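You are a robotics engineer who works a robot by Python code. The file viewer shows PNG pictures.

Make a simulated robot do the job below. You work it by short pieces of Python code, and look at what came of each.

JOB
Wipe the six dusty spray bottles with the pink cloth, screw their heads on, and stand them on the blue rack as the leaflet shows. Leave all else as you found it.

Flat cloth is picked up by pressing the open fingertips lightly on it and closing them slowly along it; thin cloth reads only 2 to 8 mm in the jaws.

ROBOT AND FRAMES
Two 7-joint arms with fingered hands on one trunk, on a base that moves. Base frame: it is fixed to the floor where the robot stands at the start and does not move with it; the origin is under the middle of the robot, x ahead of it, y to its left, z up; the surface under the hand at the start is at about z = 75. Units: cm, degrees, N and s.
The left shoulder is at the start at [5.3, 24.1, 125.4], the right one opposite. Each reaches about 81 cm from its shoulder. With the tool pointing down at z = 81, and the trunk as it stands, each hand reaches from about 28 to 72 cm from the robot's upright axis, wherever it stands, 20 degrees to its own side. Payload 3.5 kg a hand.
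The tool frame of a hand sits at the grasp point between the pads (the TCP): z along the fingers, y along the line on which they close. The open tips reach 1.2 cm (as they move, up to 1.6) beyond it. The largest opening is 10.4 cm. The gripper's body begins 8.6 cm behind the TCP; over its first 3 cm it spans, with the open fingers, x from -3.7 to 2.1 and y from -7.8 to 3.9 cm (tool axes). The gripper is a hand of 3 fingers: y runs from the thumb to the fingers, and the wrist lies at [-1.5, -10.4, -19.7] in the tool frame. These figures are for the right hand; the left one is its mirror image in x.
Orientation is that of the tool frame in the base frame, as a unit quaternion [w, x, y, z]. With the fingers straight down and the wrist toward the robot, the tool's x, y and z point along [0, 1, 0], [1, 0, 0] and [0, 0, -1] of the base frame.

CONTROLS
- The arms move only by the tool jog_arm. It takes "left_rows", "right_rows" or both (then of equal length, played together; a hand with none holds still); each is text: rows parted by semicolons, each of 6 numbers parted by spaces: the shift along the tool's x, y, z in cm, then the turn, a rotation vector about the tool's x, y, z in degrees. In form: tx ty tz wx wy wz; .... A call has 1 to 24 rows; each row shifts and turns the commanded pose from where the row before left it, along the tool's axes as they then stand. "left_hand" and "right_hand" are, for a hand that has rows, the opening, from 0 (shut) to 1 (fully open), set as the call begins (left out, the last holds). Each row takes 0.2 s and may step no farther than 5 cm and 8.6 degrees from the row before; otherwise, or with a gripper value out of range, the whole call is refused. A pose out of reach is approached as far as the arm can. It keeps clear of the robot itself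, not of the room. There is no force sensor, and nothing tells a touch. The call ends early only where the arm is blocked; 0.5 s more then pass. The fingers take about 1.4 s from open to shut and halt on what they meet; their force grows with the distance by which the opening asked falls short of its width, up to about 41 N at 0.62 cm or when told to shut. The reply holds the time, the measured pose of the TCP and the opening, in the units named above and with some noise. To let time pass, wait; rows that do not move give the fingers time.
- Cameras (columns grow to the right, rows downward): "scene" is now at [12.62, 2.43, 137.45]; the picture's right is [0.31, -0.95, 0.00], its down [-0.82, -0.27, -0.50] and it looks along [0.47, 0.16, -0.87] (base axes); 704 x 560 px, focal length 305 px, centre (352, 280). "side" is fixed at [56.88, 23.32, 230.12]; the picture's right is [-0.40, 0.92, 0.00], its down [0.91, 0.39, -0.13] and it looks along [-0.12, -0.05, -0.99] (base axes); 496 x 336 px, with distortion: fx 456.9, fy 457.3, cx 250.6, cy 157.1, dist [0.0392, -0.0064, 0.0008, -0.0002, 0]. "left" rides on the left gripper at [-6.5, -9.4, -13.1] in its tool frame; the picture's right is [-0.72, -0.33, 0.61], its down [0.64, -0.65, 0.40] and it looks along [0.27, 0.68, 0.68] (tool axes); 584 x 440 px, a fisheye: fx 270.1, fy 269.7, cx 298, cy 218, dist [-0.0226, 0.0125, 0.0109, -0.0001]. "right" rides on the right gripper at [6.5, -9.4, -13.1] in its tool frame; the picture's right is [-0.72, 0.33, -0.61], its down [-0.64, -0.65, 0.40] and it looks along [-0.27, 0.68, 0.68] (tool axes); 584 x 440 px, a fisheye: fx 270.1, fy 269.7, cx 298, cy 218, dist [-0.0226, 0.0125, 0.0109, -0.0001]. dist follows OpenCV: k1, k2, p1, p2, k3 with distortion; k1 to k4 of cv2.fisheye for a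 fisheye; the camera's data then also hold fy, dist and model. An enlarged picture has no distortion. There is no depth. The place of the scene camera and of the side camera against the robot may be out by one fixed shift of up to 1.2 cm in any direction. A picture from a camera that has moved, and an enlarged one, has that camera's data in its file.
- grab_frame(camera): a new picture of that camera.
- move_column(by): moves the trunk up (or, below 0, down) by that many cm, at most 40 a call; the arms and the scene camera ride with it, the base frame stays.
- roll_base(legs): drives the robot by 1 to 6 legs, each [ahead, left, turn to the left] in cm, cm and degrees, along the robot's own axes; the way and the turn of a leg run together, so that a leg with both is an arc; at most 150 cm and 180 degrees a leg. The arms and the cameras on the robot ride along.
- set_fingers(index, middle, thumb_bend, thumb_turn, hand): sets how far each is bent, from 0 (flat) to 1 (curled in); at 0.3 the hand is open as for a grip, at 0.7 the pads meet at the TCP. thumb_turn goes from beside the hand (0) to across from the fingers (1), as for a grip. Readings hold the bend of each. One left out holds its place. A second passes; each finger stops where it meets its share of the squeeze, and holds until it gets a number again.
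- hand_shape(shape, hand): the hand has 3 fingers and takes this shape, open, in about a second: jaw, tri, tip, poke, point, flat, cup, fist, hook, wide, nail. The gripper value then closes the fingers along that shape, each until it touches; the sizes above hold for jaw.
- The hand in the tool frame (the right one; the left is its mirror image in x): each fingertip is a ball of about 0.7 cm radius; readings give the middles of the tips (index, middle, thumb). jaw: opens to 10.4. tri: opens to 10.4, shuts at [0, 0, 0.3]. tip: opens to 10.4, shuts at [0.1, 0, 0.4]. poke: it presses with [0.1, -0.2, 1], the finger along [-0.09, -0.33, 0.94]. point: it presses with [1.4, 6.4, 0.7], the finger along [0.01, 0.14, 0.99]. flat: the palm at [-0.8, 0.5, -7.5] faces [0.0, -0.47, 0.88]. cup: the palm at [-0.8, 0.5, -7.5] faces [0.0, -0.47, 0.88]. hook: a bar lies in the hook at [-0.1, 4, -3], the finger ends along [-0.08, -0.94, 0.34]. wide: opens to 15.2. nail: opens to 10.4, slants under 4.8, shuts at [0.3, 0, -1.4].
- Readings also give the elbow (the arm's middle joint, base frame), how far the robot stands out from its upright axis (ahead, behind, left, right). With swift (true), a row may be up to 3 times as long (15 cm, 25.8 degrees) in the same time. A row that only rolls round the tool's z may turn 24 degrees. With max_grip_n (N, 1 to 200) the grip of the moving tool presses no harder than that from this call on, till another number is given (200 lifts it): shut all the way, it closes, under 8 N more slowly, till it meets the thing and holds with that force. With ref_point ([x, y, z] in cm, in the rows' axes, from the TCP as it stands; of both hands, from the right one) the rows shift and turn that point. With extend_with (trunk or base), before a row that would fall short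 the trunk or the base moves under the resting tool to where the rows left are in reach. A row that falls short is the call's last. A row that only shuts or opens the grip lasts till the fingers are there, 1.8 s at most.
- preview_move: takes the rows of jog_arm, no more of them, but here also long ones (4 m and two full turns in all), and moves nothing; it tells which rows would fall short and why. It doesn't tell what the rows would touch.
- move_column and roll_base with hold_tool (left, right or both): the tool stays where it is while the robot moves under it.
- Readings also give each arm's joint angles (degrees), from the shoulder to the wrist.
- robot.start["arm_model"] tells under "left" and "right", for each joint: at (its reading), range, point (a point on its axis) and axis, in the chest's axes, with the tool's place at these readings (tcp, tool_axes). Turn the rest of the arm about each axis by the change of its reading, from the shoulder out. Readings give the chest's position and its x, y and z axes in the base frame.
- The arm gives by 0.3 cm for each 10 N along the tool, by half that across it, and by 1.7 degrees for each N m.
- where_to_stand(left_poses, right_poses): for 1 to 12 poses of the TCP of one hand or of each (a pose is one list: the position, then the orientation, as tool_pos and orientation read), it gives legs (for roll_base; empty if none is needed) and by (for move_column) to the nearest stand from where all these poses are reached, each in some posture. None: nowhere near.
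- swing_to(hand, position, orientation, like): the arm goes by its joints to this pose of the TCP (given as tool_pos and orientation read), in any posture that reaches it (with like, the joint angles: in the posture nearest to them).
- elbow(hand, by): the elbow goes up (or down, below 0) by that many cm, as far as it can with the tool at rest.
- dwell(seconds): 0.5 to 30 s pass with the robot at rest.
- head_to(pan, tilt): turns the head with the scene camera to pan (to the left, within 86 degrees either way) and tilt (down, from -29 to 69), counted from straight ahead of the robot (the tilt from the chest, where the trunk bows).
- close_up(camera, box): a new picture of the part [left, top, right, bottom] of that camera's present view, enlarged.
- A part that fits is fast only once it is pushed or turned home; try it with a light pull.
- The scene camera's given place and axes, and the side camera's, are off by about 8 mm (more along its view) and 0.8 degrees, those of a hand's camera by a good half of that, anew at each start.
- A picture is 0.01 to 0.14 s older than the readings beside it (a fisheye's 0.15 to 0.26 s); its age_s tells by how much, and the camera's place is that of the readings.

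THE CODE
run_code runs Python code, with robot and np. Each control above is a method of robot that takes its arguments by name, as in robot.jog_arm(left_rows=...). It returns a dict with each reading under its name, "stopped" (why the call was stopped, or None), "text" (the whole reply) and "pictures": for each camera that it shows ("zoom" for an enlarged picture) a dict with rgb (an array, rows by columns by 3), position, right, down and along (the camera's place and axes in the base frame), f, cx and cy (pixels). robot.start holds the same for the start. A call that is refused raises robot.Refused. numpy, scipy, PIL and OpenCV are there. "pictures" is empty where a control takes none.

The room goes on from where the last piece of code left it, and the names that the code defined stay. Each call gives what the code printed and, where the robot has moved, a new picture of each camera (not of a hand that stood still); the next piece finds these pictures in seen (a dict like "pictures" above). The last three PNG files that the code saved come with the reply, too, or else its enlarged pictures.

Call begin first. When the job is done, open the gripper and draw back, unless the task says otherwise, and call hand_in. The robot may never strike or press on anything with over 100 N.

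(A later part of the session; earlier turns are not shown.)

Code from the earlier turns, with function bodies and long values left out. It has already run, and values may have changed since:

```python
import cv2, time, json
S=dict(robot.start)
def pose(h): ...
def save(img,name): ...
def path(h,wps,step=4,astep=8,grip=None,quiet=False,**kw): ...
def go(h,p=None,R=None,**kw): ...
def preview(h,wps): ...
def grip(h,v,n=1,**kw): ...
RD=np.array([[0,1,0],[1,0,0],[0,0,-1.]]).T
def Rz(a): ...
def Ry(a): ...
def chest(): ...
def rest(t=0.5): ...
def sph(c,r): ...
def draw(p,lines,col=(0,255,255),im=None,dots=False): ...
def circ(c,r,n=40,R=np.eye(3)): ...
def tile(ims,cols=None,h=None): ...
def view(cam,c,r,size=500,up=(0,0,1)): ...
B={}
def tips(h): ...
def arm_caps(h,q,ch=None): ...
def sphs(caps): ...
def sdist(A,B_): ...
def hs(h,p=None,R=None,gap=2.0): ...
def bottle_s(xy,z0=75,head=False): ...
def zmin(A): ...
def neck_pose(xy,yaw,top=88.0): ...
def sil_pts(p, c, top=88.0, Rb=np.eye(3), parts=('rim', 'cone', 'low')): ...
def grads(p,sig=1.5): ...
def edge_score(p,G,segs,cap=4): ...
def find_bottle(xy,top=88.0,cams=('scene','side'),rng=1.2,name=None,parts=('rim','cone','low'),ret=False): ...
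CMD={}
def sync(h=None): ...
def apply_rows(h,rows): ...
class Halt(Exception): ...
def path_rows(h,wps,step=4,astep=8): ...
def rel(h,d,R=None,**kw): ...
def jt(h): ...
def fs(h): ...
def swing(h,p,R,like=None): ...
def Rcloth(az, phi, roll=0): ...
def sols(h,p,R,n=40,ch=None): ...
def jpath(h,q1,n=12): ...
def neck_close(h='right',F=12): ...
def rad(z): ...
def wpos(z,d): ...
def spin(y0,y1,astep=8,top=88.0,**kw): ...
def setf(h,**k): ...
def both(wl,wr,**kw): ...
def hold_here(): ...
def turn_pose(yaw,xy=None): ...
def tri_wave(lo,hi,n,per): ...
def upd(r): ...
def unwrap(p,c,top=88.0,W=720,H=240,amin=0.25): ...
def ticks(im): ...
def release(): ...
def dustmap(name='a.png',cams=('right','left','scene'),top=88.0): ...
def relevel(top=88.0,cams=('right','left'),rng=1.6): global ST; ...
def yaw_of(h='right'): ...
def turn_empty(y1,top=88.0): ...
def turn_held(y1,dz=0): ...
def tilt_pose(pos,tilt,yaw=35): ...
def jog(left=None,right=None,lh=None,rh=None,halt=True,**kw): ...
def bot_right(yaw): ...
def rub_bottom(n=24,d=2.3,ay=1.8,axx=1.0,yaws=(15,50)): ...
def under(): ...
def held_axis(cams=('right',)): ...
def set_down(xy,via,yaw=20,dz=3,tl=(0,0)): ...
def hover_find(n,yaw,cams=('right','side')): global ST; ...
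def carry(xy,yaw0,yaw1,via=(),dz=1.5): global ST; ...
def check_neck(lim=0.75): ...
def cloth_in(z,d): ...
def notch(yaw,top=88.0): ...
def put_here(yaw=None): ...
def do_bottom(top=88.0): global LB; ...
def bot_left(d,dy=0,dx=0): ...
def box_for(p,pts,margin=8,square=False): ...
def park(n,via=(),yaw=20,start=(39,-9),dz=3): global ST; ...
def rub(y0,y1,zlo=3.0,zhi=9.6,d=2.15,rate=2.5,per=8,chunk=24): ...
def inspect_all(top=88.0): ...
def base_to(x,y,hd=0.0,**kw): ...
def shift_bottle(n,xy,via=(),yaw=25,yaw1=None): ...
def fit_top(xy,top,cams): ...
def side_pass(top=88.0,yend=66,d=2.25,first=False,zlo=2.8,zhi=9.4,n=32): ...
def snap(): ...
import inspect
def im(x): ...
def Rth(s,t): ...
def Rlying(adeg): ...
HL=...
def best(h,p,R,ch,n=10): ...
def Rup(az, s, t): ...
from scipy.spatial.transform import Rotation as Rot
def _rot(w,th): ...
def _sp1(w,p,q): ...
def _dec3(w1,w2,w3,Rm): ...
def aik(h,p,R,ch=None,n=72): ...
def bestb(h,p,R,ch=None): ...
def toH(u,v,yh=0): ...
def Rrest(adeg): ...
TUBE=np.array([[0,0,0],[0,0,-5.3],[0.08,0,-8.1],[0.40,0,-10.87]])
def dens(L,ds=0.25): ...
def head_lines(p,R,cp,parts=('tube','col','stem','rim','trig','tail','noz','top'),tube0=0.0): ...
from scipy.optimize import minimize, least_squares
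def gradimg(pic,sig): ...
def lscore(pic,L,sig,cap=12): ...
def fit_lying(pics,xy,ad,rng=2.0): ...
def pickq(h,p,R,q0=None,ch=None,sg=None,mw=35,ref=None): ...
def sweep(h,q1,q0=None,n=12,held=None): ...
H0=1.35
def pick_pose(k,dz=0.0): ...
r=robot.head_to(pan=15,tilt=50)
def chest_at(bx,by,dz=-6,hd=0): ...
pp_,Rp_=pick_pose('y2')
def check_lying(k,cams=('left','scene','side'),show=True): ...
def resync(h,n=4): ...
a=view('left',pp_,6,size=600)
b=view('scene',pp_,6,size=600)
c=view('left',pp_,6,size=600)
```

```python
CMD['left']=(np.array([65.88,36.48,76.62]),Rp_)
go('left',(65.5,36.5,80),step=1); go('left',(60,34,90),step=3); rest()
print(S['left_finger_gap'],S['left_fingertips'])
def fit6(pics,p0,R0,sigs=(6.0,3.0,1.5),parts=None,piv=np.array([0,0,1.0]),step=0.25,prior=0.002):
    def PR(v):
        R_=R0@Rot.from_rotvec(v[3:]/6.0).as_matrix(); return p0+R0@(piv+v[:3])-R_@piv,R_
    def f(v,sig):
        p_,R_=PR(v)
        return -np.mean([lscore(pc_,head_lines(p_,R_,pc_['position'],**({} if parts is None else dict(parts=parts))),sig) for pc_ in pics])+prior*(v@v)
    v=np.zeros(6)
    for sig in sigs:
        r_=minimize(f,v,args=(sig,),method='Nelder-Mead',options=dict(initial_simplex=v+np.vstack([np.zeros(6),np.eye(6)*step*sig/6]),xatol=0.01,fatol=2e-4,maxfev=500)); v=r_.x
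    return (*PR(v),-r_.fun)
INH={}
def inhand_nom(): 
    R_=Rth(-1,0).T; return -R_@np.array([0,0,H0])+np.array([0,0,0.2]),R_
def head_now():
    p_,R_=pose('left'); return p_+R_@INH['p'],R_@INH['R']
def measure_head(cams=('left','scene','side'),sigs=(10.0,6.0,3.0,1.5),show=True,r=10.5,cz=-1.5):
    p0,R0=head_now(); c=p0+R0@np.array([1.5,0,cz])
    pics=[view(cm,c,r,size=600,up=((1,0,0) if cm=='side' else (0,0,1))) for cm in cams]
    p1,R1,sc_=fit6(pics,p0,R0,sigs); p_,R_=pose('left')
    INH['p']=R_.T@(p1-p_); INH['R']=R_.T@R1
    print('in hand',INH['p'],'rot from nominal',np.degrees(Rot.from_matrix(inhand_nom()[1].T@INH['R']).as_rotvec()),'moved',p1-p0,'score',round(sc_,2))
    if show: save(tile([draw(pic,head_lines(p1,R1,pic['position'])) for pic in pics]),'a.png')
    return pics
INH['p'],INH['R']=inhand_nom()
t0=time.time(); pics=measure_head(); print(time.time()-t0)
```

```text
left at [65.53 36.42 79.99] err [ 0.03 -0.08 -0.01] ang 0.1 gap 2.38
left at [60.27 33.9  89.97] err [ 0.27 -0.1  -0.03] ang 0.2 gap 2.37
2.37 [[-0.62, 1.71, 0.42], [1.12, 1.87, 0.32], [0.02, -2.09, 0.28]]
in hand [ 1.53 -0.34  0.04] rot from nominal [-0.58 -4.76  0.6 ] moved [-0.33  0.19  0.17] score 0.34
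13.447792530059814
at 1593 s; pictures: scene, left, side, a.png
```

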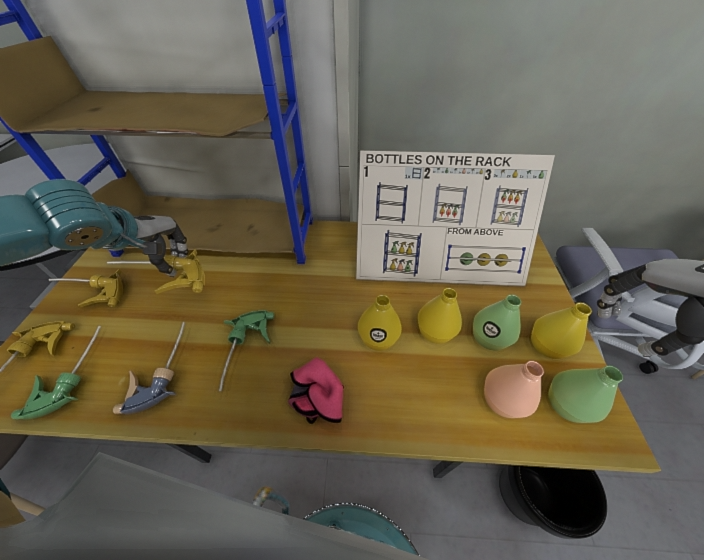

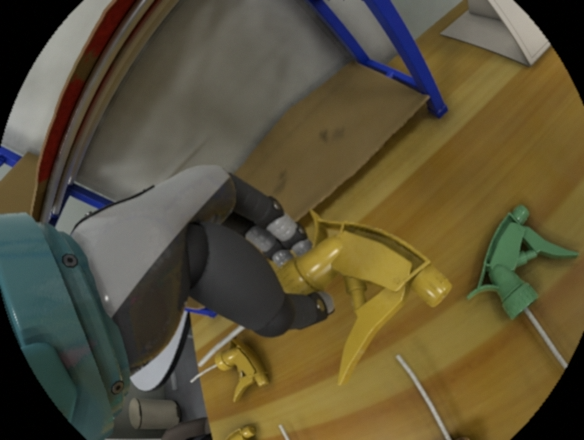

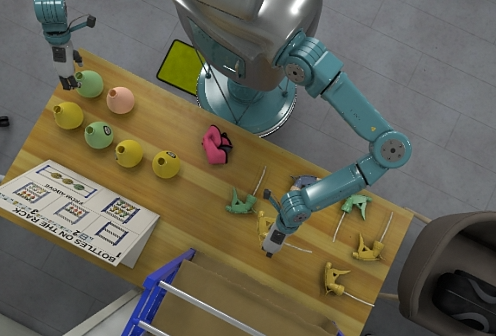

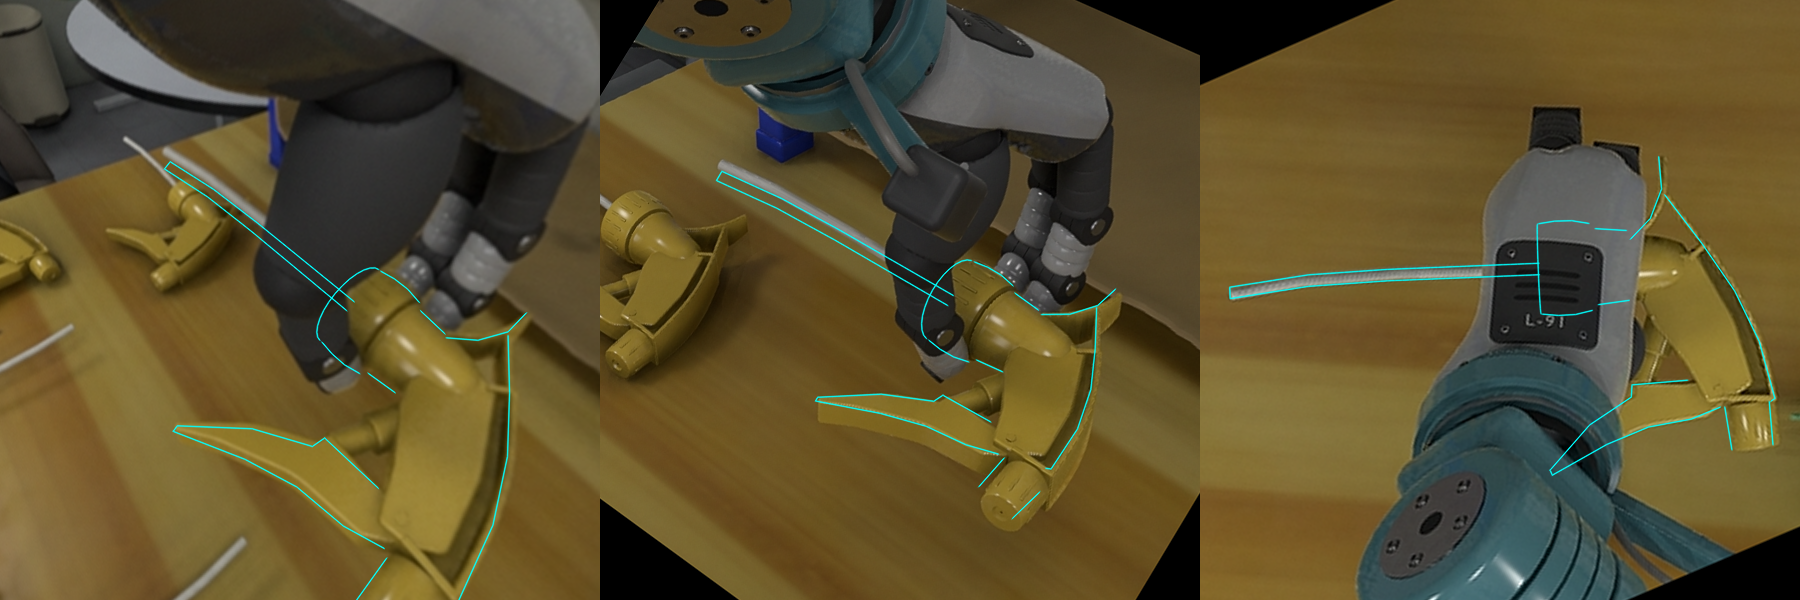

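```python
def whiteimg(pic,sig):
    key='_w%.1f'%sig
    if key not in pic:
        f=pic['rgb'].astype(np.float32); w=np.minimum(f[...,2],np.minimum(f[...,0],f[...,1]))
        sc=pic['f']/np.linalg.norm(np.array(pic['position'])-pic['_c'])   # px per cm
        k=int(0.75*sc)|1; w=cv2.morphologyEx(cv2.GaussianBlur(w,(0,0),1.2),cv2.MORPH_TOPHAT,cv2.getStructuringElement(cv2.MORPH_ELLIPSE,(k,k)))
        pic[key]=cv2.GaussianBlur(np.tanh(w/35),(0,0),max(sig,0.1*sc))*max(1,sig/(0.2*sc))
    return pic[key]
TD=dens(TUBE,0.3)
class HM:
    # head model cached for one picture (silhouettes computed once at the start pose)
    def __init__(s,pic,p,R,tz=(-11,0)):
        s.pic=pic; L=head_lines(p,R,pic['position'],parts=('col','stem','rim','trig','tail','noz','top'))
        P_=[];T_=[]
        for l in L:
            l=dens((l-p)@R,0.25); P_.append(l); T_.append(np.gradient(l,axis=0))
        s.P=np.vstack(P_); s.T=np.vstack(T_); s.tube=TD[(TD[:,2]>=tz[0])&(TD[:,2]<=tz[1])]
        s.o=np.array(pic['position']); s.M=np.array([pic['right'],pic['down'],pic['along']])
    def pj(s,X):
        c=(X-s.o)@s.M.T; return (c[:,:2]/c[:,2:]*s.pic['f']+[s.pic['cx'],s.pic['cy']]).astype(np.float32)
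    def score(s,p,R,sig):
        U=s.pj(s.P@R.T+p); t=s.pj((s.P+s.T)@R.T+p)-U; t/=np.linalg.norm(t,axis=1)[:,None]+1e-9
        gx,gy=gradimg(s.pic,sig); rm=lambda im_,U:cv2.remap(im_,U[None,:,0],U[None,:,1],cv2.INTER_LINEAR,borderValue=0)[0]
        g=np.linalg.norm(rm(gx,U)*(-t[:,1:])+rm(gy,U)*t[:,:1],axis=1); e=np.mean(np.tanh(g/6))
        if len(s.tube)==0: return e
        return e+0.6*np.mean(rm(whiteimg(s.pic,sig),s.pj(s.tube@R.T+p)))*len(s.tube)/len(TD)
def fit6(pics,p0,R0,sigs=(6.0,3.0,1.5),piv=np.array([0,0,1.0]),prior=0.002,starts=1,tz=(-11,0),spread=0.5):
    ms=[HM(pc_,p0,R0,tz) for pc_ in pics]
    def PR(v):
        R_=R0@Rot.from_rotvec(v[3:]/6.0).as_matrix(); return p0+R0@(piv+v[:3])-R_@piv,R_
    def f(v,sig):
        p_,R_=PR(v); return -np.mean([m_.score(p_,R_,sig) for m_ in ms])+prior*(v@v)
    best_=None; rs=np.random.RandomState(1)
    for st in range(starts):
        v=np.zeros(6) if st==0 else rs.randn(6)*spread
        for sig in sigs:
            r_=minimize(f,v,args=(sig,),method='Nelder-Mead',options=dict(initial_simplex=v+np.vstack([np.zeros(6),np.eye(6)*0.05*sig]),xatol=0.01,fatol=2e-4,maxfev=450)); v=r_.x
        if best_ is None or r_.fun<best_[0]: best_=(r_.fun,v)
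    return (*PR(best_[1]),-best_[0])
def hviews(c,r,cams,size=600):
    pics=[view(cm,c,r,size=size,up=((1,0,0) if cm=='side' else (0,0,1))) for cm in cams]
    for pc_ in pics: pc_['_c']=np.array(c,float)
    return pics
def measure_head(cams=('left','scene','side'),sigs=(12.0,6.0,3.0,1.5),show=True,r=10.5,cz=-1.5,starts=3,tz=(-11,0),pics=None,name='a.png'):
    p0,R0=head_now(); c=p0+R0@np.array([1.5,0,cz])
    if pics is None: pics=hviews(c,r,cams)
    p1,R1,sc_=fit6(pics,p0,R0,sigs,starts=starts,tz=tz); p_,R_=pose('left')
    INH['p']=R_.T@(p1-p_); INH['R']=R_.T@R1
    print('in hand',INH['p'],'rot from nominal',np.degrees(Rot.from_matrix(inhand_nom()[1].T@INH['R']).as_rotvec()),'moved',p1-p0,'score',round(sc_,2))
    if show: save(tile([draw(pic,head_lines(p1,R1,pic['position'])) for pic in pics]),name)
    return pics
t0=time.time(); pics=measure_head(); print(time.time()-t0)
```

```text
in hand [ 2.02 -0.44 -0.39] rot from nominal [-1.97 -4.54  6.15] moved [-0.07  0.47  0.46] score 0.75
12.443847894668579
at 1593 s; pictures: a.png
```

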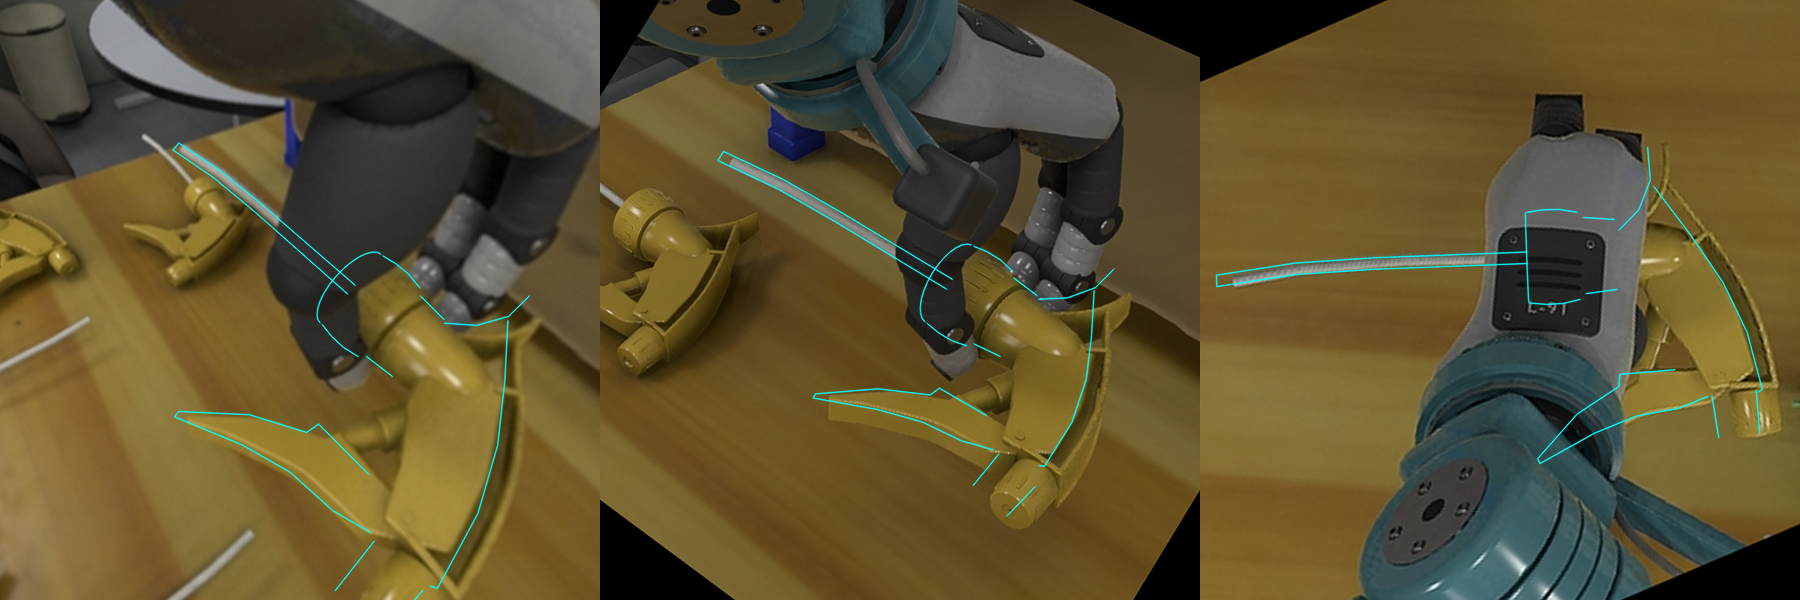

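```python
TEND=np.array([TUBE[-1]+(TUBE[-1]-TUBE[-2])/2.8*d for d in (0.2,0.35,0.5,0.65)]); TIN=np.array([TUBE[-1]+(TUBE[-1]-TUBE[-2])/2.8*d for d in (-0.1,-0.25,-0.4,-0.55)])
def _score(s,p,R,sig):
    U=s.pj(s.P@R.T+p); t=s.pj((s.P+s.T)@R.T+p)-U; t/=np.linalg.norm(t,axis=1)[:,None]+1e-9
    gx,gy=gradimg(s.pic,sig); rm=lambda im_,U:cv2.remap(im_,U[None,:,0],U[None,:,1],cv2.INTER_LINEAR,borderValue=0)[0]
    a,b=rm(gx,U),rm(gy,U)
    g=np.linalg.norm(a*(-t[:,1:])+b*t[:,:1],axis=1); g2=np.linalg.norm(a*t[:,:1]+b*t[:,1:],axis=1); e=np.mean(np.tanh(np.maximum(g-g2,0)/3))
    if len(s.tube)==0: return e
    w=whiteimg(s.pic,sig)
    e+=0.5*np.mean(rm(w,s.pj(s.tube@R.T+p)))*len(s.tube)/len(TD)
    if s.tube[:,2].min()<-10.5: e+=0.08*(np.mean(rm(w,s.pj(TIN@R.T+p)))-np.mean(rm(w,s.pj(TEND@R.T+p))))
    return e
HM.score=_score
def fit6(pics,p0,R0,sigs=(6.0,3.0,1.5),piv=np.array([0,0,1.0]),prior=0.002,starts=1,tz=(-11,0),spread=0.5):
    ms=[HM(pc_,p0,R0,tz) for pc_ in pics]
    def PR(v):
        R_=R0@Rot.from_rotvec(v[3:]/6.0).as_matrix(); return p0+R0@(piv+v[:3])-R_@piv,R_
    def f(v,sig):
        p_,R_=PR(v); return -np.mean([m_.score(p_,R_,sig) for m_ in ms])+prior*(v@v)
    nm=lambda v,sig:minimize(f,v,args=(sig,),method='Nelder-Mead',options=dict(initial_simplex=v+np.vstack([np.zeros(6),np.eye(6)*0.05*sig]),xatol=0.01,fatol=2e-4,maxfev=400))
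    best_=None; rs=np.random.RandomState(1)
    for st in range(starts):
        v=np.zeros(6) if st==0 else rs.randn(6)*spread
        for sig in sigs:
            if sig==3.0:
                c=[(f(v+[0,0,dz,0,0,ds],3.0),dz,ds) for dz in np.arange(-0.9,0.91,0.15) for ds in np.arange(-1.2,1.21,0.3)]
                _,dz,ds=min(c); v=v+[0,0,dz,0,0,ds]
            r_=nm(v,sig); v=r_.x
        if best_ is None or r_.fun<best_[0]: best_=(r_.fun,v)
    return (*PR(best_[1]),-best_[0])
t0=time.time(); pics=measure_head(pics=pics,starts=2); print(time.time()-t0)
```

```text
in hand [ 1.47 -0.35 -0.2 ] rot from nominal [-3.51 -4.97  1.62] moved [ 0.06 -0.54 -0.22] score 0.89
1.740196704864502
at 1593 s; pictures: a.png
```

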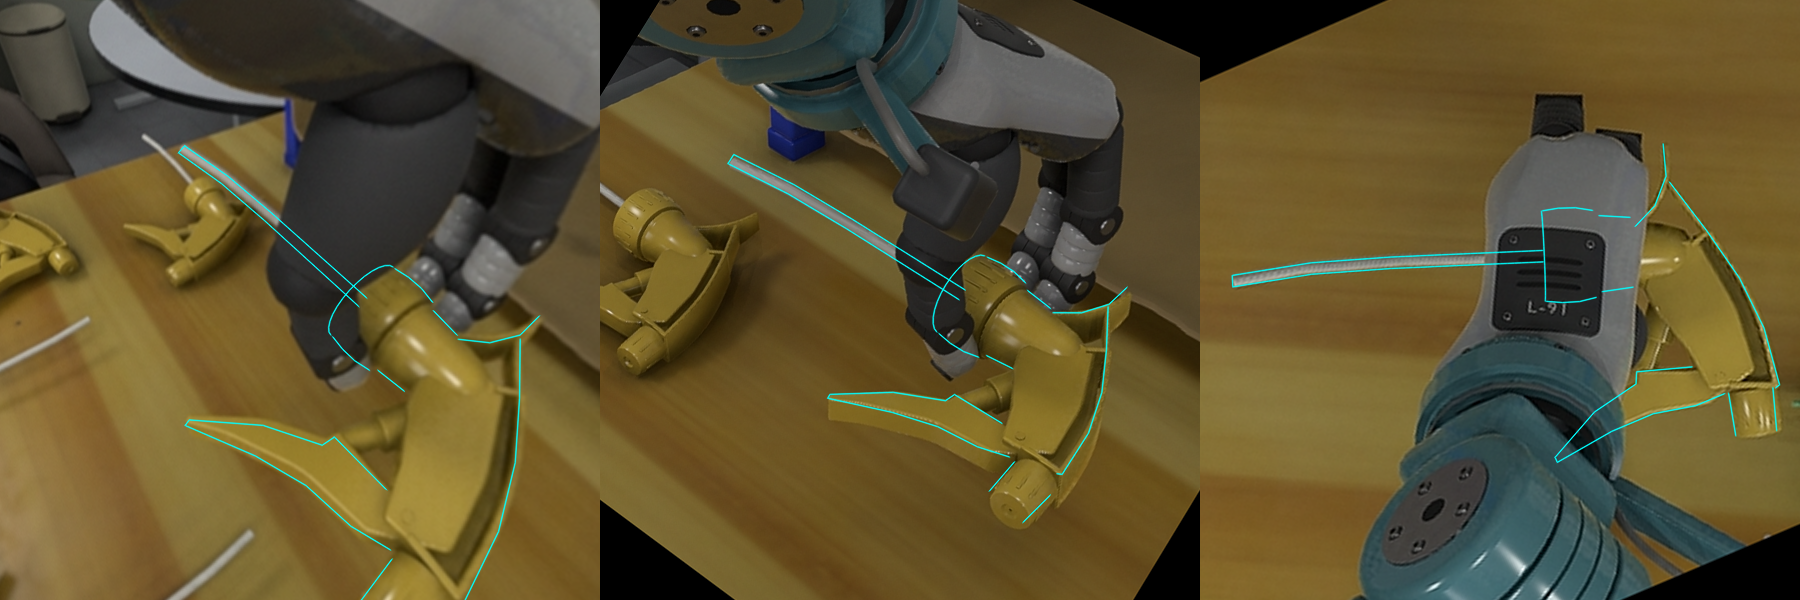

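```python
def tool_for(ph,az):
    Rh=Rz(az-90); R_=Rh@INH['R'].T; return np.array(ph,float)-R_@INH['p'],R_
go('left',(56,28,98),quiet=True)
p_,R_=tool_for((51,14,101),-105)
print(preview('left',[(p_,R_)]))
go('left',p_,R_); print(jt('left'),S['left_elbow'])
RS=Rcloth(45,15,90)
for tgt in ((44,-13,98),(46,-12,96)):
    q,m=pickq('right',tgt,RS,sg=1,ref=[30,25,-75,110,125,55,-5]); print(q,m); 
print(sweep('right',q).round(0))
def hclear(h,p,R,gap,skip=()):
    A_=hs(h,np.array(p,float),R,gap); return {n:round(float(sdist(A_,bottle_s(B[n]))),1) for n in B if n not in skip}
W=np.array(B['Y3'][:2]); 
for z in (96,88,84,81,79): print(z,hclear('right',(*(W+0.7*RS[:2,2]),z),RS,10.4), zmin(hs('right',np.array([*W,z]),RS,10.4)))
```

```text
every row is in reach
left fingertips at the last pose, as now bent (base frame): [[52.6, 13.0, 103.1], [52.8, 12.8, 101.5], [49.0, 14.1, 102.2]]
left at [ 51.25  13.7  102.57] err [ 0.07 -0.13  0.07] ang 0.3 gap 2.35
[  0.9  29.7  17.9 106.2 119.7 -61.3  13.3] [19.48, 37.37, 93.56]
[ 40.41  41.91 -77.63 137.3  148.37  67.27 -24.99] 6.702337669908502
[ 40.39  38.28 -77.83 130.63 147.05  64.42 -23.53] 13.372805352044395
[[ 39. -37. 100.  99.]
 [ 39. -31.  99.  98.]
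 [ 40. -25. 100.  98.]
 [ 40. -20. 102.  99.]
 [ 40. -16. 104. 101.]
 [ 41. -13. 106. 103.]
 [ 42. -12. 108. 102.]
 [ 43. -11. 109. 101.]
 [ 44. -11. 108.  99.]
 [ 46. -11. 107.  98.]
 [ 47. -12. 104.  97.]
 [ 47. -12. 100.  96.]
 [ 46. -12.  96.  94.]]
96 {'Y1': 28.0, 'G1': 17.5, 'Y2': 8.7, 'G2': 25.9, 'P': 15.2, 'Y3': 7.6} 93.91104265063497
88 {'Y1': 25.0, 'G1': 14.4, 'Y2': 4.4, 'G2': 22.9, 'P': 12.0, 'Y3': 3.5} 85.91104265063497
84 {'Y1': 23.9, 'G1': 12.8, 'Y2': 2.9, 'G2': 21.7, 'P': 10.4, 'Y3': 1.9} 81.91104265063497
81 {'Y1': 23.3, 'G1': 11.9, 'Y2': 1.7, 'G2': 21.0, 'P': 9.4, 'Y3': 0.7} 78.91104265063497
79 {'Y1': 23.1, 'G1': 11.6, 'Y2': 1.3, 'G2': 20.7, 'P': 8.9, 'Y3': 0.4} 76.91104265063497
at 1598 s; pictures: scene, left, side
```

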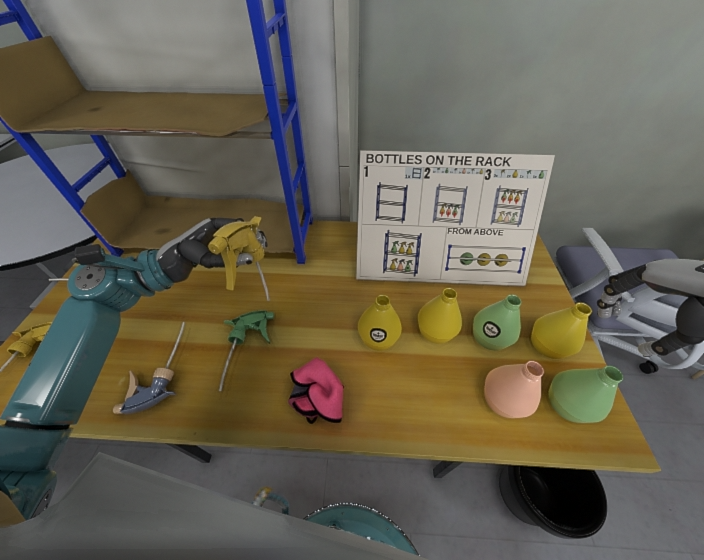

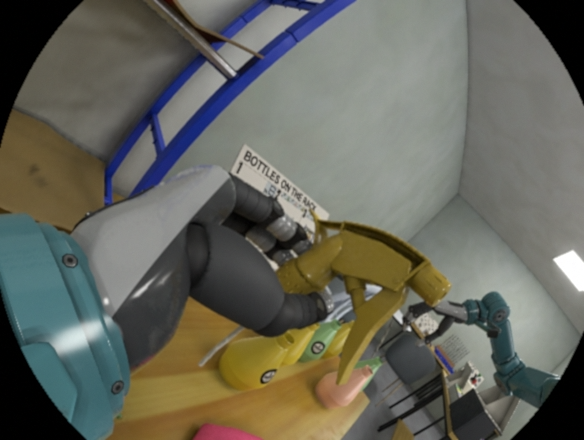

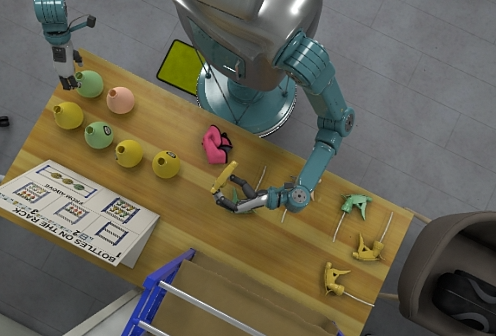

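```python
grip('right',1.0,1,max_grip_n=25)
q,m=pickq('right',(50,-9,97),RS,sg=1,ref=[30,25,-75,110,125,55,-5]); print(q,m)
swing('right',(50,-9,97),RS,like=q.tolist())
rest()
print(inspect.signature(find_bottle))
r=find_bottle(W,88.0,cams=('scene','side','right','left')); print(r)
```

```text
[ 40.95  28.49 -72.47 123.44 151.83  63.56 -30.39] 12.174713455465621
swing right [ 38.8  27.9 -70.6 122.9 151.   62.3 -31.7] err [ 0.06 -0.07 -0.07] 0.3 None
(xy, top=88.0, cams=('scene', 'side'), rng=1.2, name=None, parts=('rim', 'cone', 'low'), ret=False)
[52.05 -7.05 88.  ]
at 1609 s; pictures: scene, right, side, 2135_zoom.png, 2137_zoom.png, 2139_zoom.png
```

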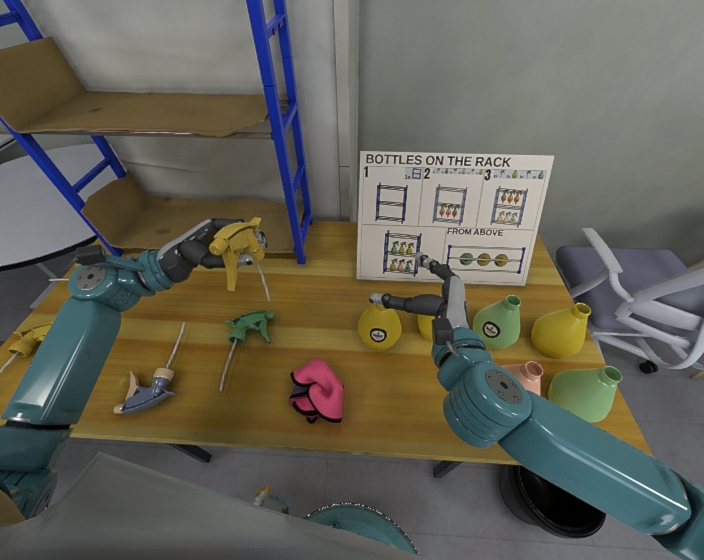

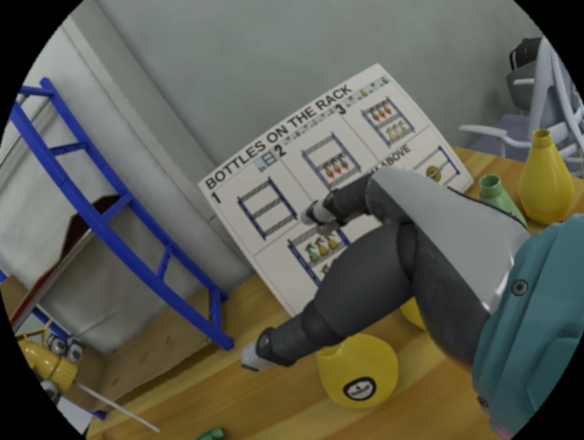

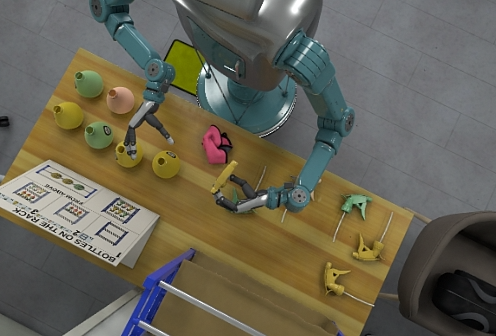

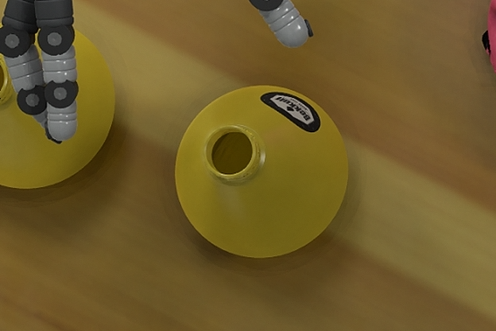

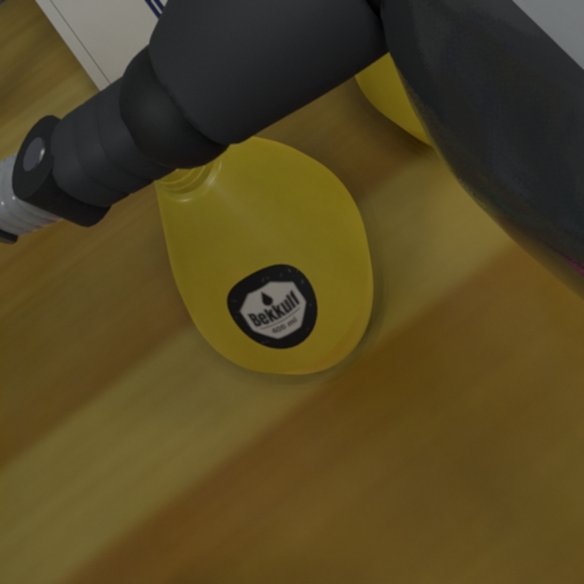

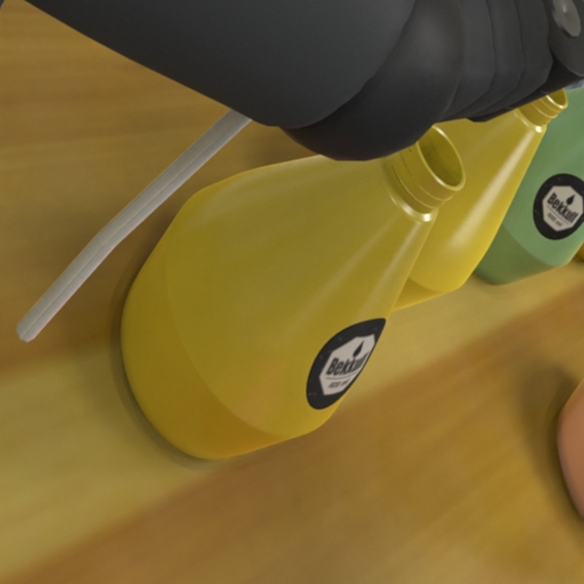

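```python
W=r[:2].copy(); pR=np.array([*(W+0.3*RS[:2,2]),79.0])
print(preview('right',[(pR+[0,0,12],RS),(pR,RS)]))
path('right',[(pR+[0,0,12],RS),(pR+[0,0,4],RS)],step=3)
go('right',pR,RS,step=1.5); rest()
print(jt('right'),S['right_elbow'],tips('right'))
vs=hviews((*W,81),9,('scene','side','right','left'),size=450)
save(tile([v['rgb'] for v in vs],4),'a.png')
```

```text
every row is in reach
right fingertips at the last pose, as now bent (base frame): [[56.4, -10.4, 79.5], [56.3, -10.8, 77.8], [48.0, -2.4, 79.0]]
right at [52.22 -6.78 83.16] err [-0.03  0.07  0.16] ang 0.1 gap 9.72
right at [52.21 -6.84 79.  ] err [-0.04  0.01  0.  ] ang 0.2 gap 9.72
[ 29.2  16.1 -73.3  82.8 117.9  42.   -0.7] [13.33, -32.59, 92.14] [[ 56.58 -10.55  79.5 ]
 [ 56.51 -10.94  77.8 ]
 [ 48.26  -2.52  78.91]]
at 1615 s; pictures: scene, right, side, a.png
```

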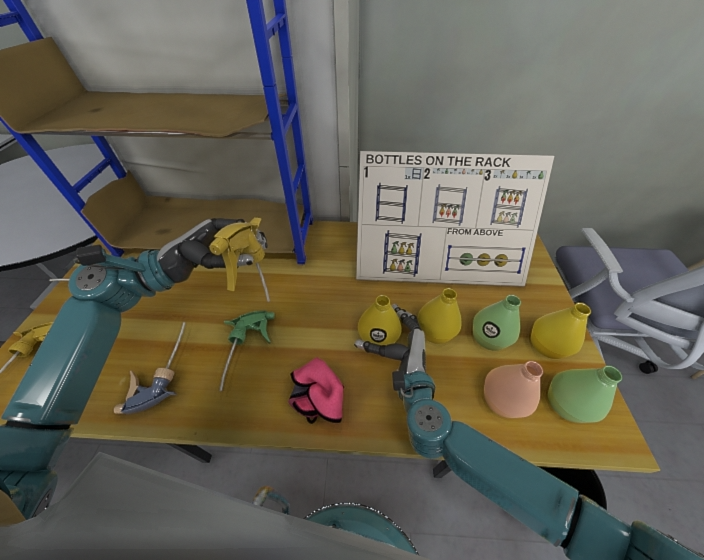

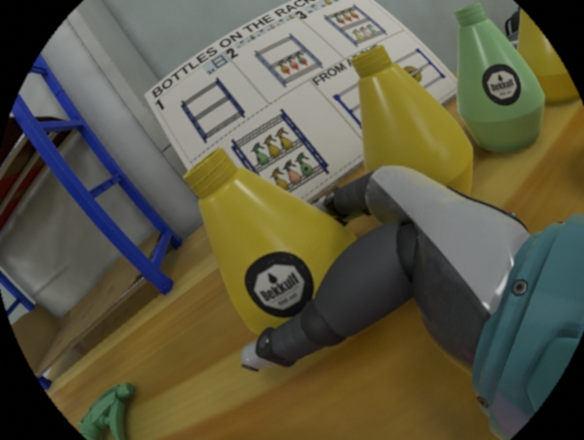

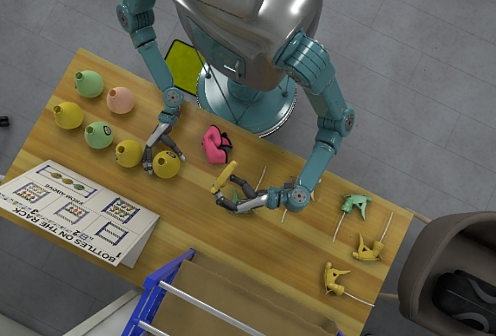

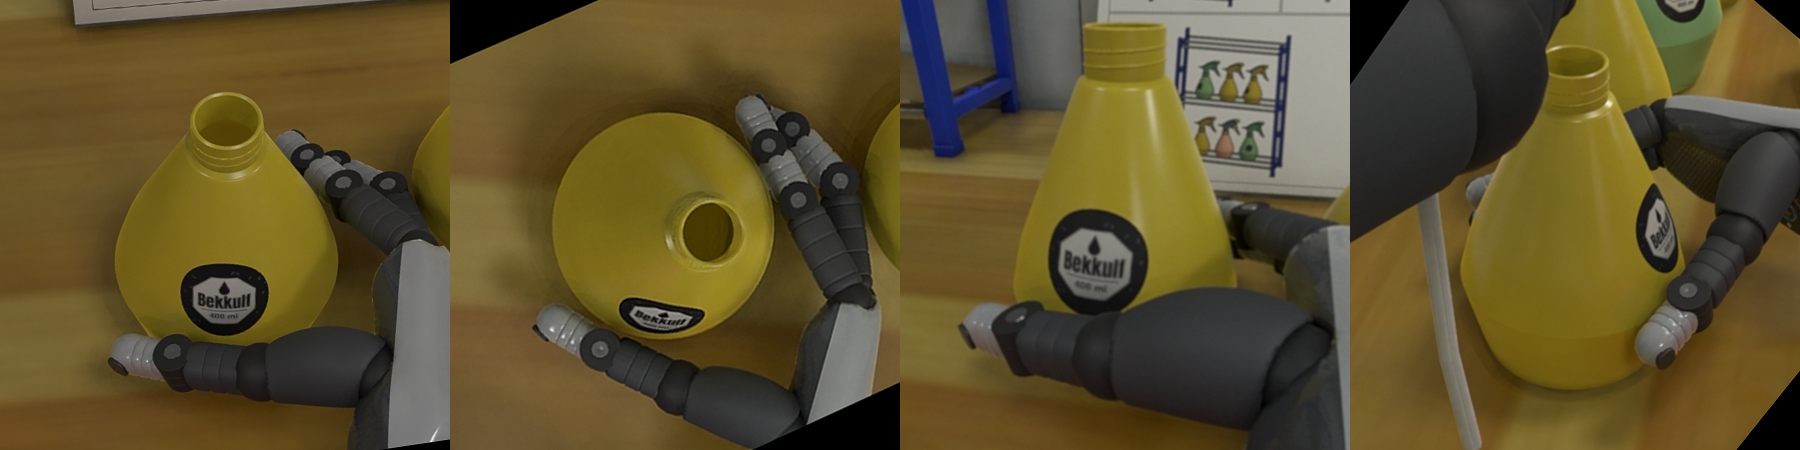

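```python
grip('right',0.0,2,max_grip_n=20); rest()
print(S['right_finger_gap'],S['right_fingertips'],S['right_bend'],pose('right')[0])
vs=hviews((*W,81),9,('scene','side','right','left'),size=450)
save(tile([v['rgb'] for v in vs],4),'a.png')
print(find_bottle(W,88.0,cams=('scene','side','right'),parts=('rim',)),find_bottle(W,88.0,cams=('scene','side','right'),parts=('low',)))
```

```text
9.23 [[0.62, 5.01, 0.52], [-1.13, 4.77, 0.43], [0.12, -5.16, 0.4]] [0.35, 0.38, 0.33, 0.98] [52.24 -6.81 79.01]
[52.2  -6.95 88.  ] [52.15 -6.95 88.  ]
at 1619 s; pictures: scene, right, side, a.png
```

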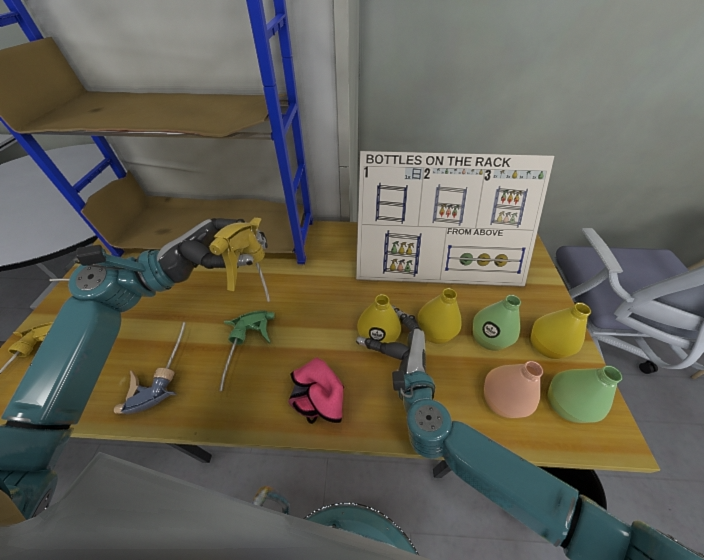

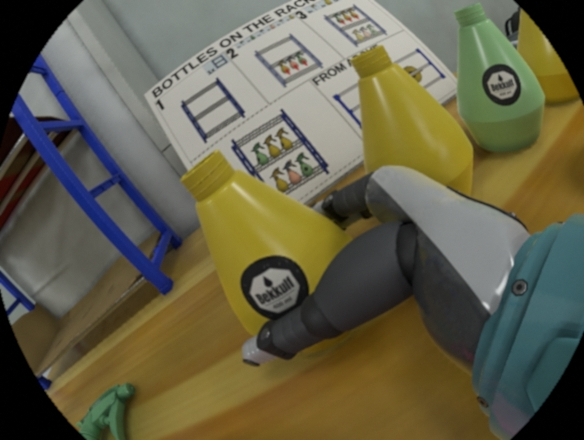

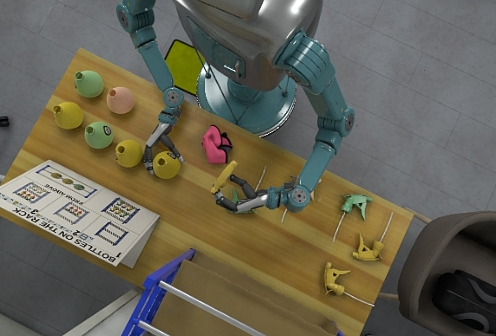

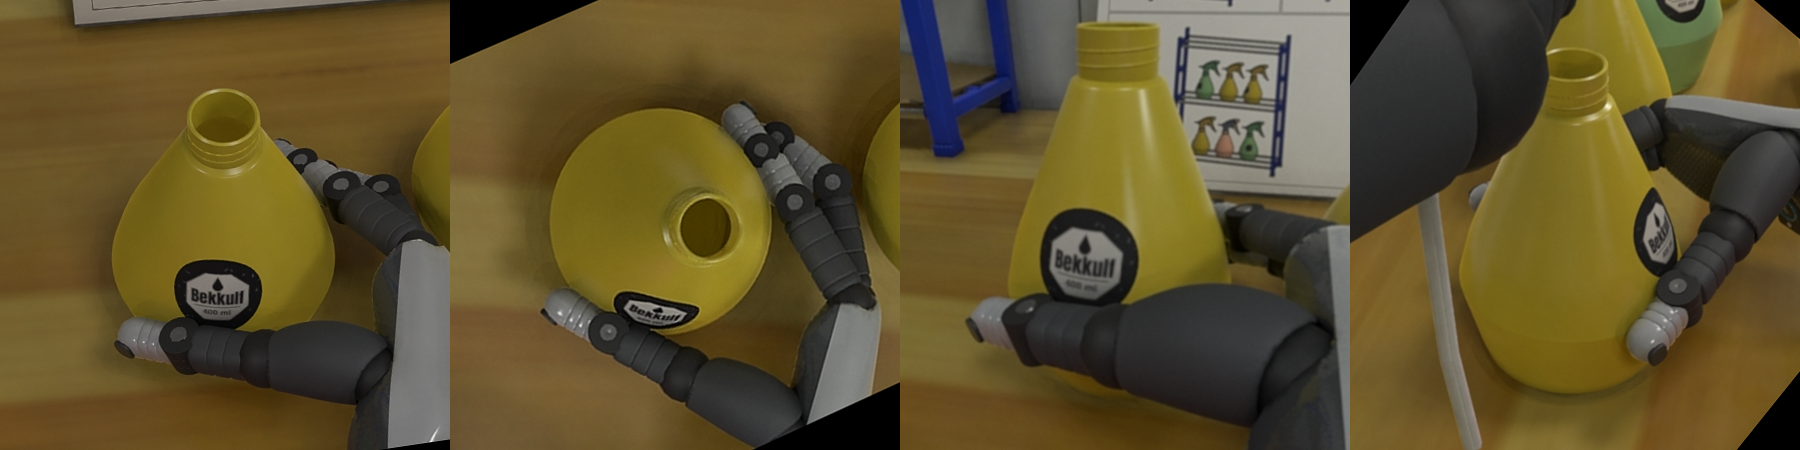

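```python
M_=np.array([52.2,-6.95,88.0]); AZH=-95
def over(zc,az,off=0.0):
    # collar bottom at height zc over the mouth; off = sideways share of the tube's bend
    n_=Rz(az-90)[:,0]; return tool_for(np.array([M_[0],M_[1],zc])-off*n_,az)
print(preview('left',[over(101,AZH,0.4),over(88,AZH),over(87.5,-140)]))
go('left',*over(102,AZH,0.4)); go('left',*over(100.2,AZH,0.4)); rest(); print(jt('left'),S['left_elbow'])
pics=measure_head(cams=('left','scene','side','right'),starts=2,cz=-3,r=11.5)
ph,Rh=head_now(); print('tip',ph+Rh@TUBE[-1],'axis',Rh[:,2])
```

```text
every row is in reach
left fingertips at the last pose, as now bent (base frame): [[53.0, -8.5, 89.6], [53.0, -8.9, 87.9], [50.7, -5.6, 88.7]]
left at [ 52.86  -7.11 103.31] err [ 0.05  0.01 -0.19] ang 0.2 gap 2.44
left at [ 52.76  -7.15 101.65] err [-0.05 -0.03 -0.05] ang 0.1 gap 2.44
[ 11.8  16.3 -15.1 112.1  78.1 -27.5  33.4] [22.35, 28.67, 90.47]
in hand [ 1.69 -0.18 -0.13] rot from nominal [-1.13 -5.08  0.18] moved [ 0.19 -0.1  -0.2 ] score 0.73
tip [52.3  -7.48 89.07] axis [0.   0.04 1.  ]
at 1622 s; pictures: scene, right, left, side
```

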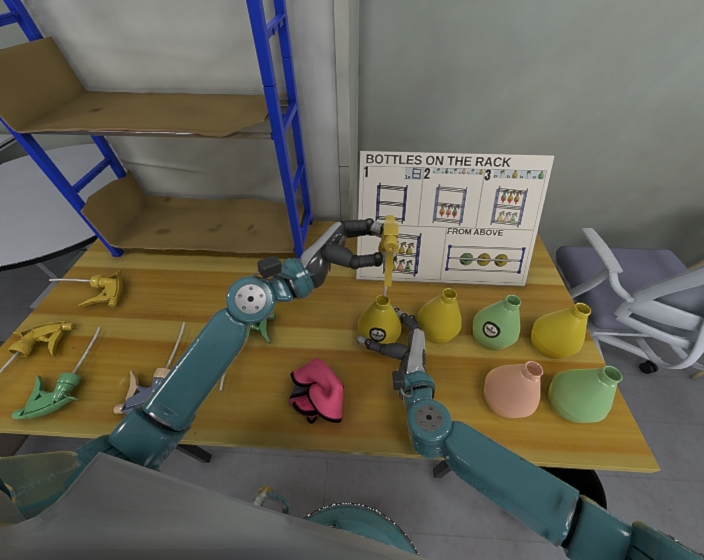

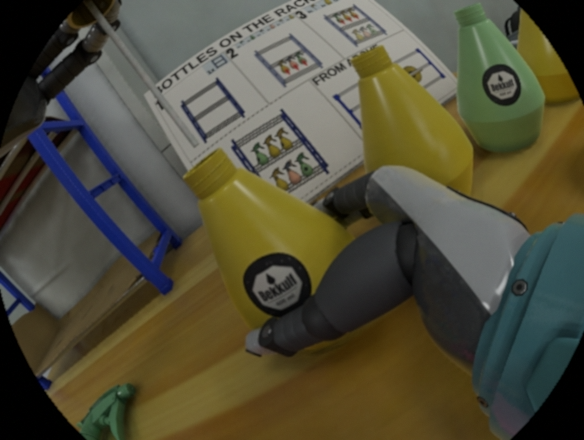

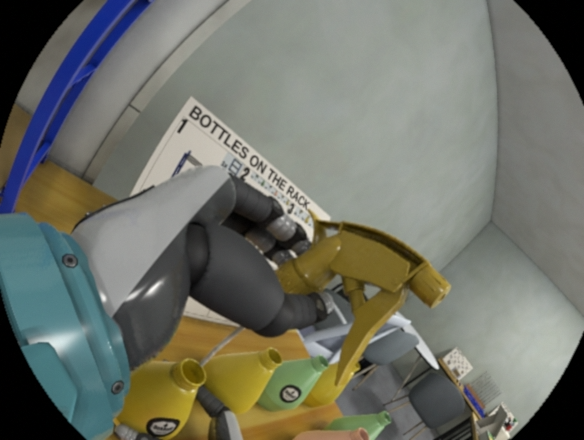

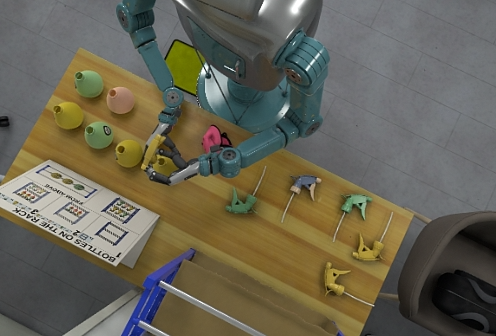

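```python
print(S['right_finger_gap'],S['right_fingertips'],S['right_bend'],pose('right')[0])
ims=[draw(pic,head_lines(ph,Rh,pic['position'])+[circ(M_,1.28)]) for pic in pics]
save(tile(ims,2),'b.png')
print(find_bottle(W,88.0,cams=('scene','left','right'),parts=('rim',)),find_bottle(W,88.0,cams=('scene','left','right'),parts=('low',)))
```

```text
8.91 [[0.57, 4.86, 0.47], [-1.13, 4.77, 0.43], [-0.02, -4.97, 0.37]] [0.36, 0.39, 0.35, 0.98] [52.26 -6.82 79.03]
[52.15 -7.1  88.  ] [52.15 -7.05 88.  ]
at 1622 s; pictures: b.png
```

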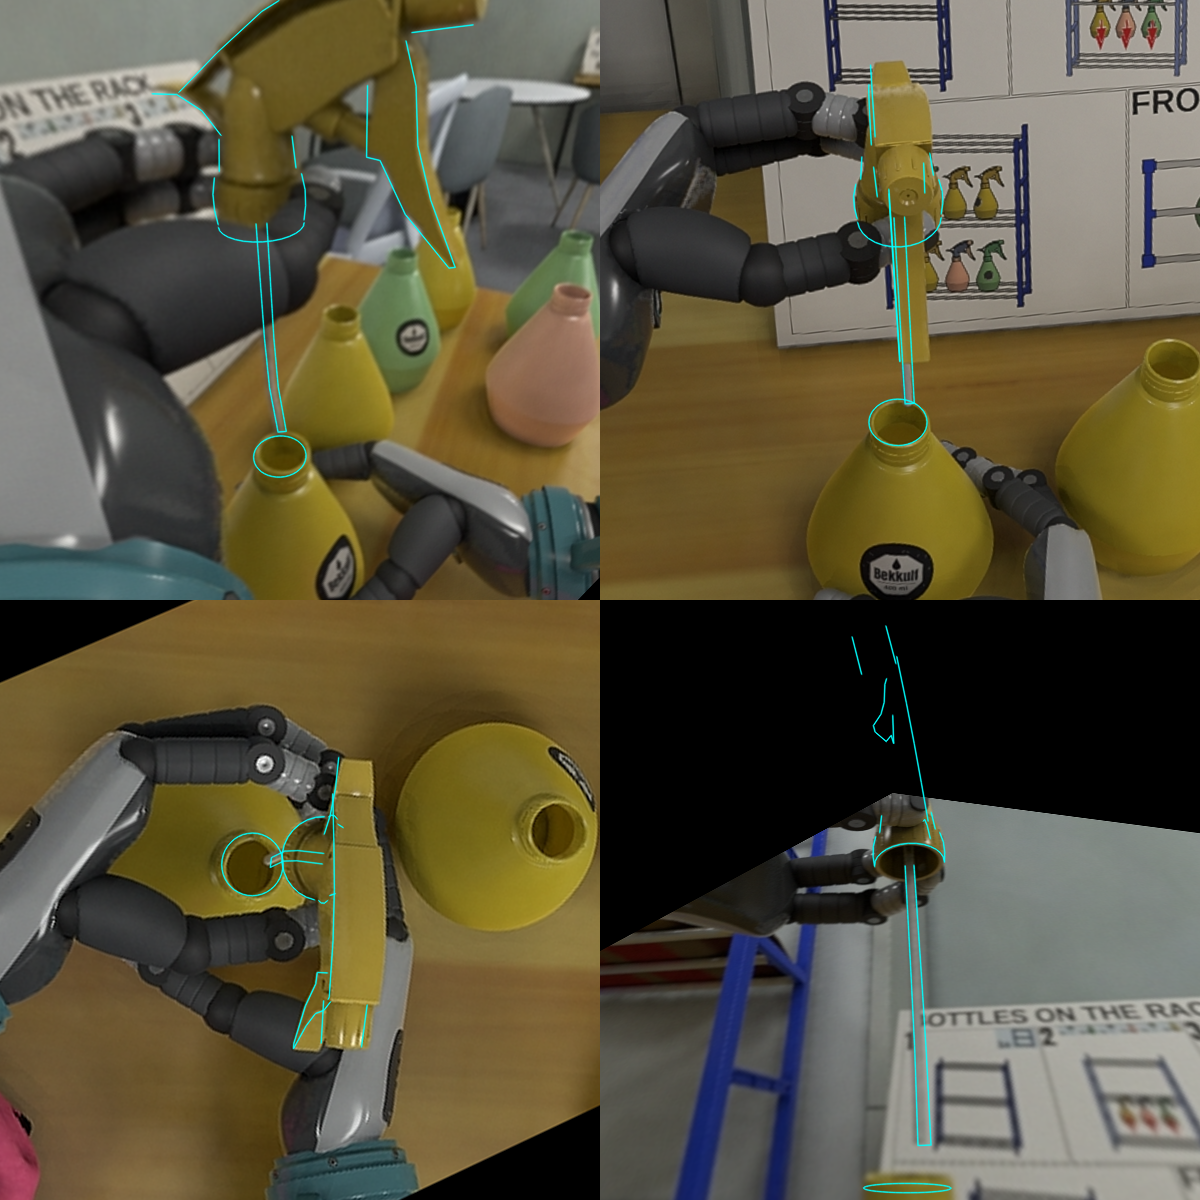

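```python
M_=np.array([52.17,-7.03,88.0])
go('left',*over(99.8,AZH,0.4),step=1)
path('left',[over(97,AZH,0.3),over(93,AZH,0.0),over(88.7,AZH,0.0)],step=1.5); rest(); print(jt('left'),S['left_elbow'])
pics=measure_head(cams=('left','scene','side','right'),starts=1,cz=2,r=7.5,sigs=(3.0,1.5),tz=(-0.7,0),show=False)
ph,Rh=head_now(); print('collar',ph,'axis',Rh[:,2])
ims=[draw(pic,head_lines(ph,Rh,pic['position'],parts=('col','stem','rim','trig','tail','noz','top'))+[circ(M_,1.28)]) for pic in pics]
save(tile(ims,2),'b.png')
```

```text
left at [ 52.59  -7.37 101.41] err [ 0.01 -0.2  -0.1 ] ang 0.3 gap 2.39
left at [52.18 -7.22 90.4 ] err [-0.01 -0.09 -0.01] ang 0.2 gap 2.38
[  6.6  12.  -15.2  95.6 106.7 -27.5  -7.5] [19.35, 26.94, 89.77]
in hand [ 1.76 -0.07 -0.12] rot from nominal [-0.76 -4.37  0.75] moved [ 0.11 -0.03 -0.05] score 0.53
collar [52.27 -7.13 88.64] axis [-0.01  0.    1.  ]
at 1626 s; pictures: scene, left, side, b.png
```

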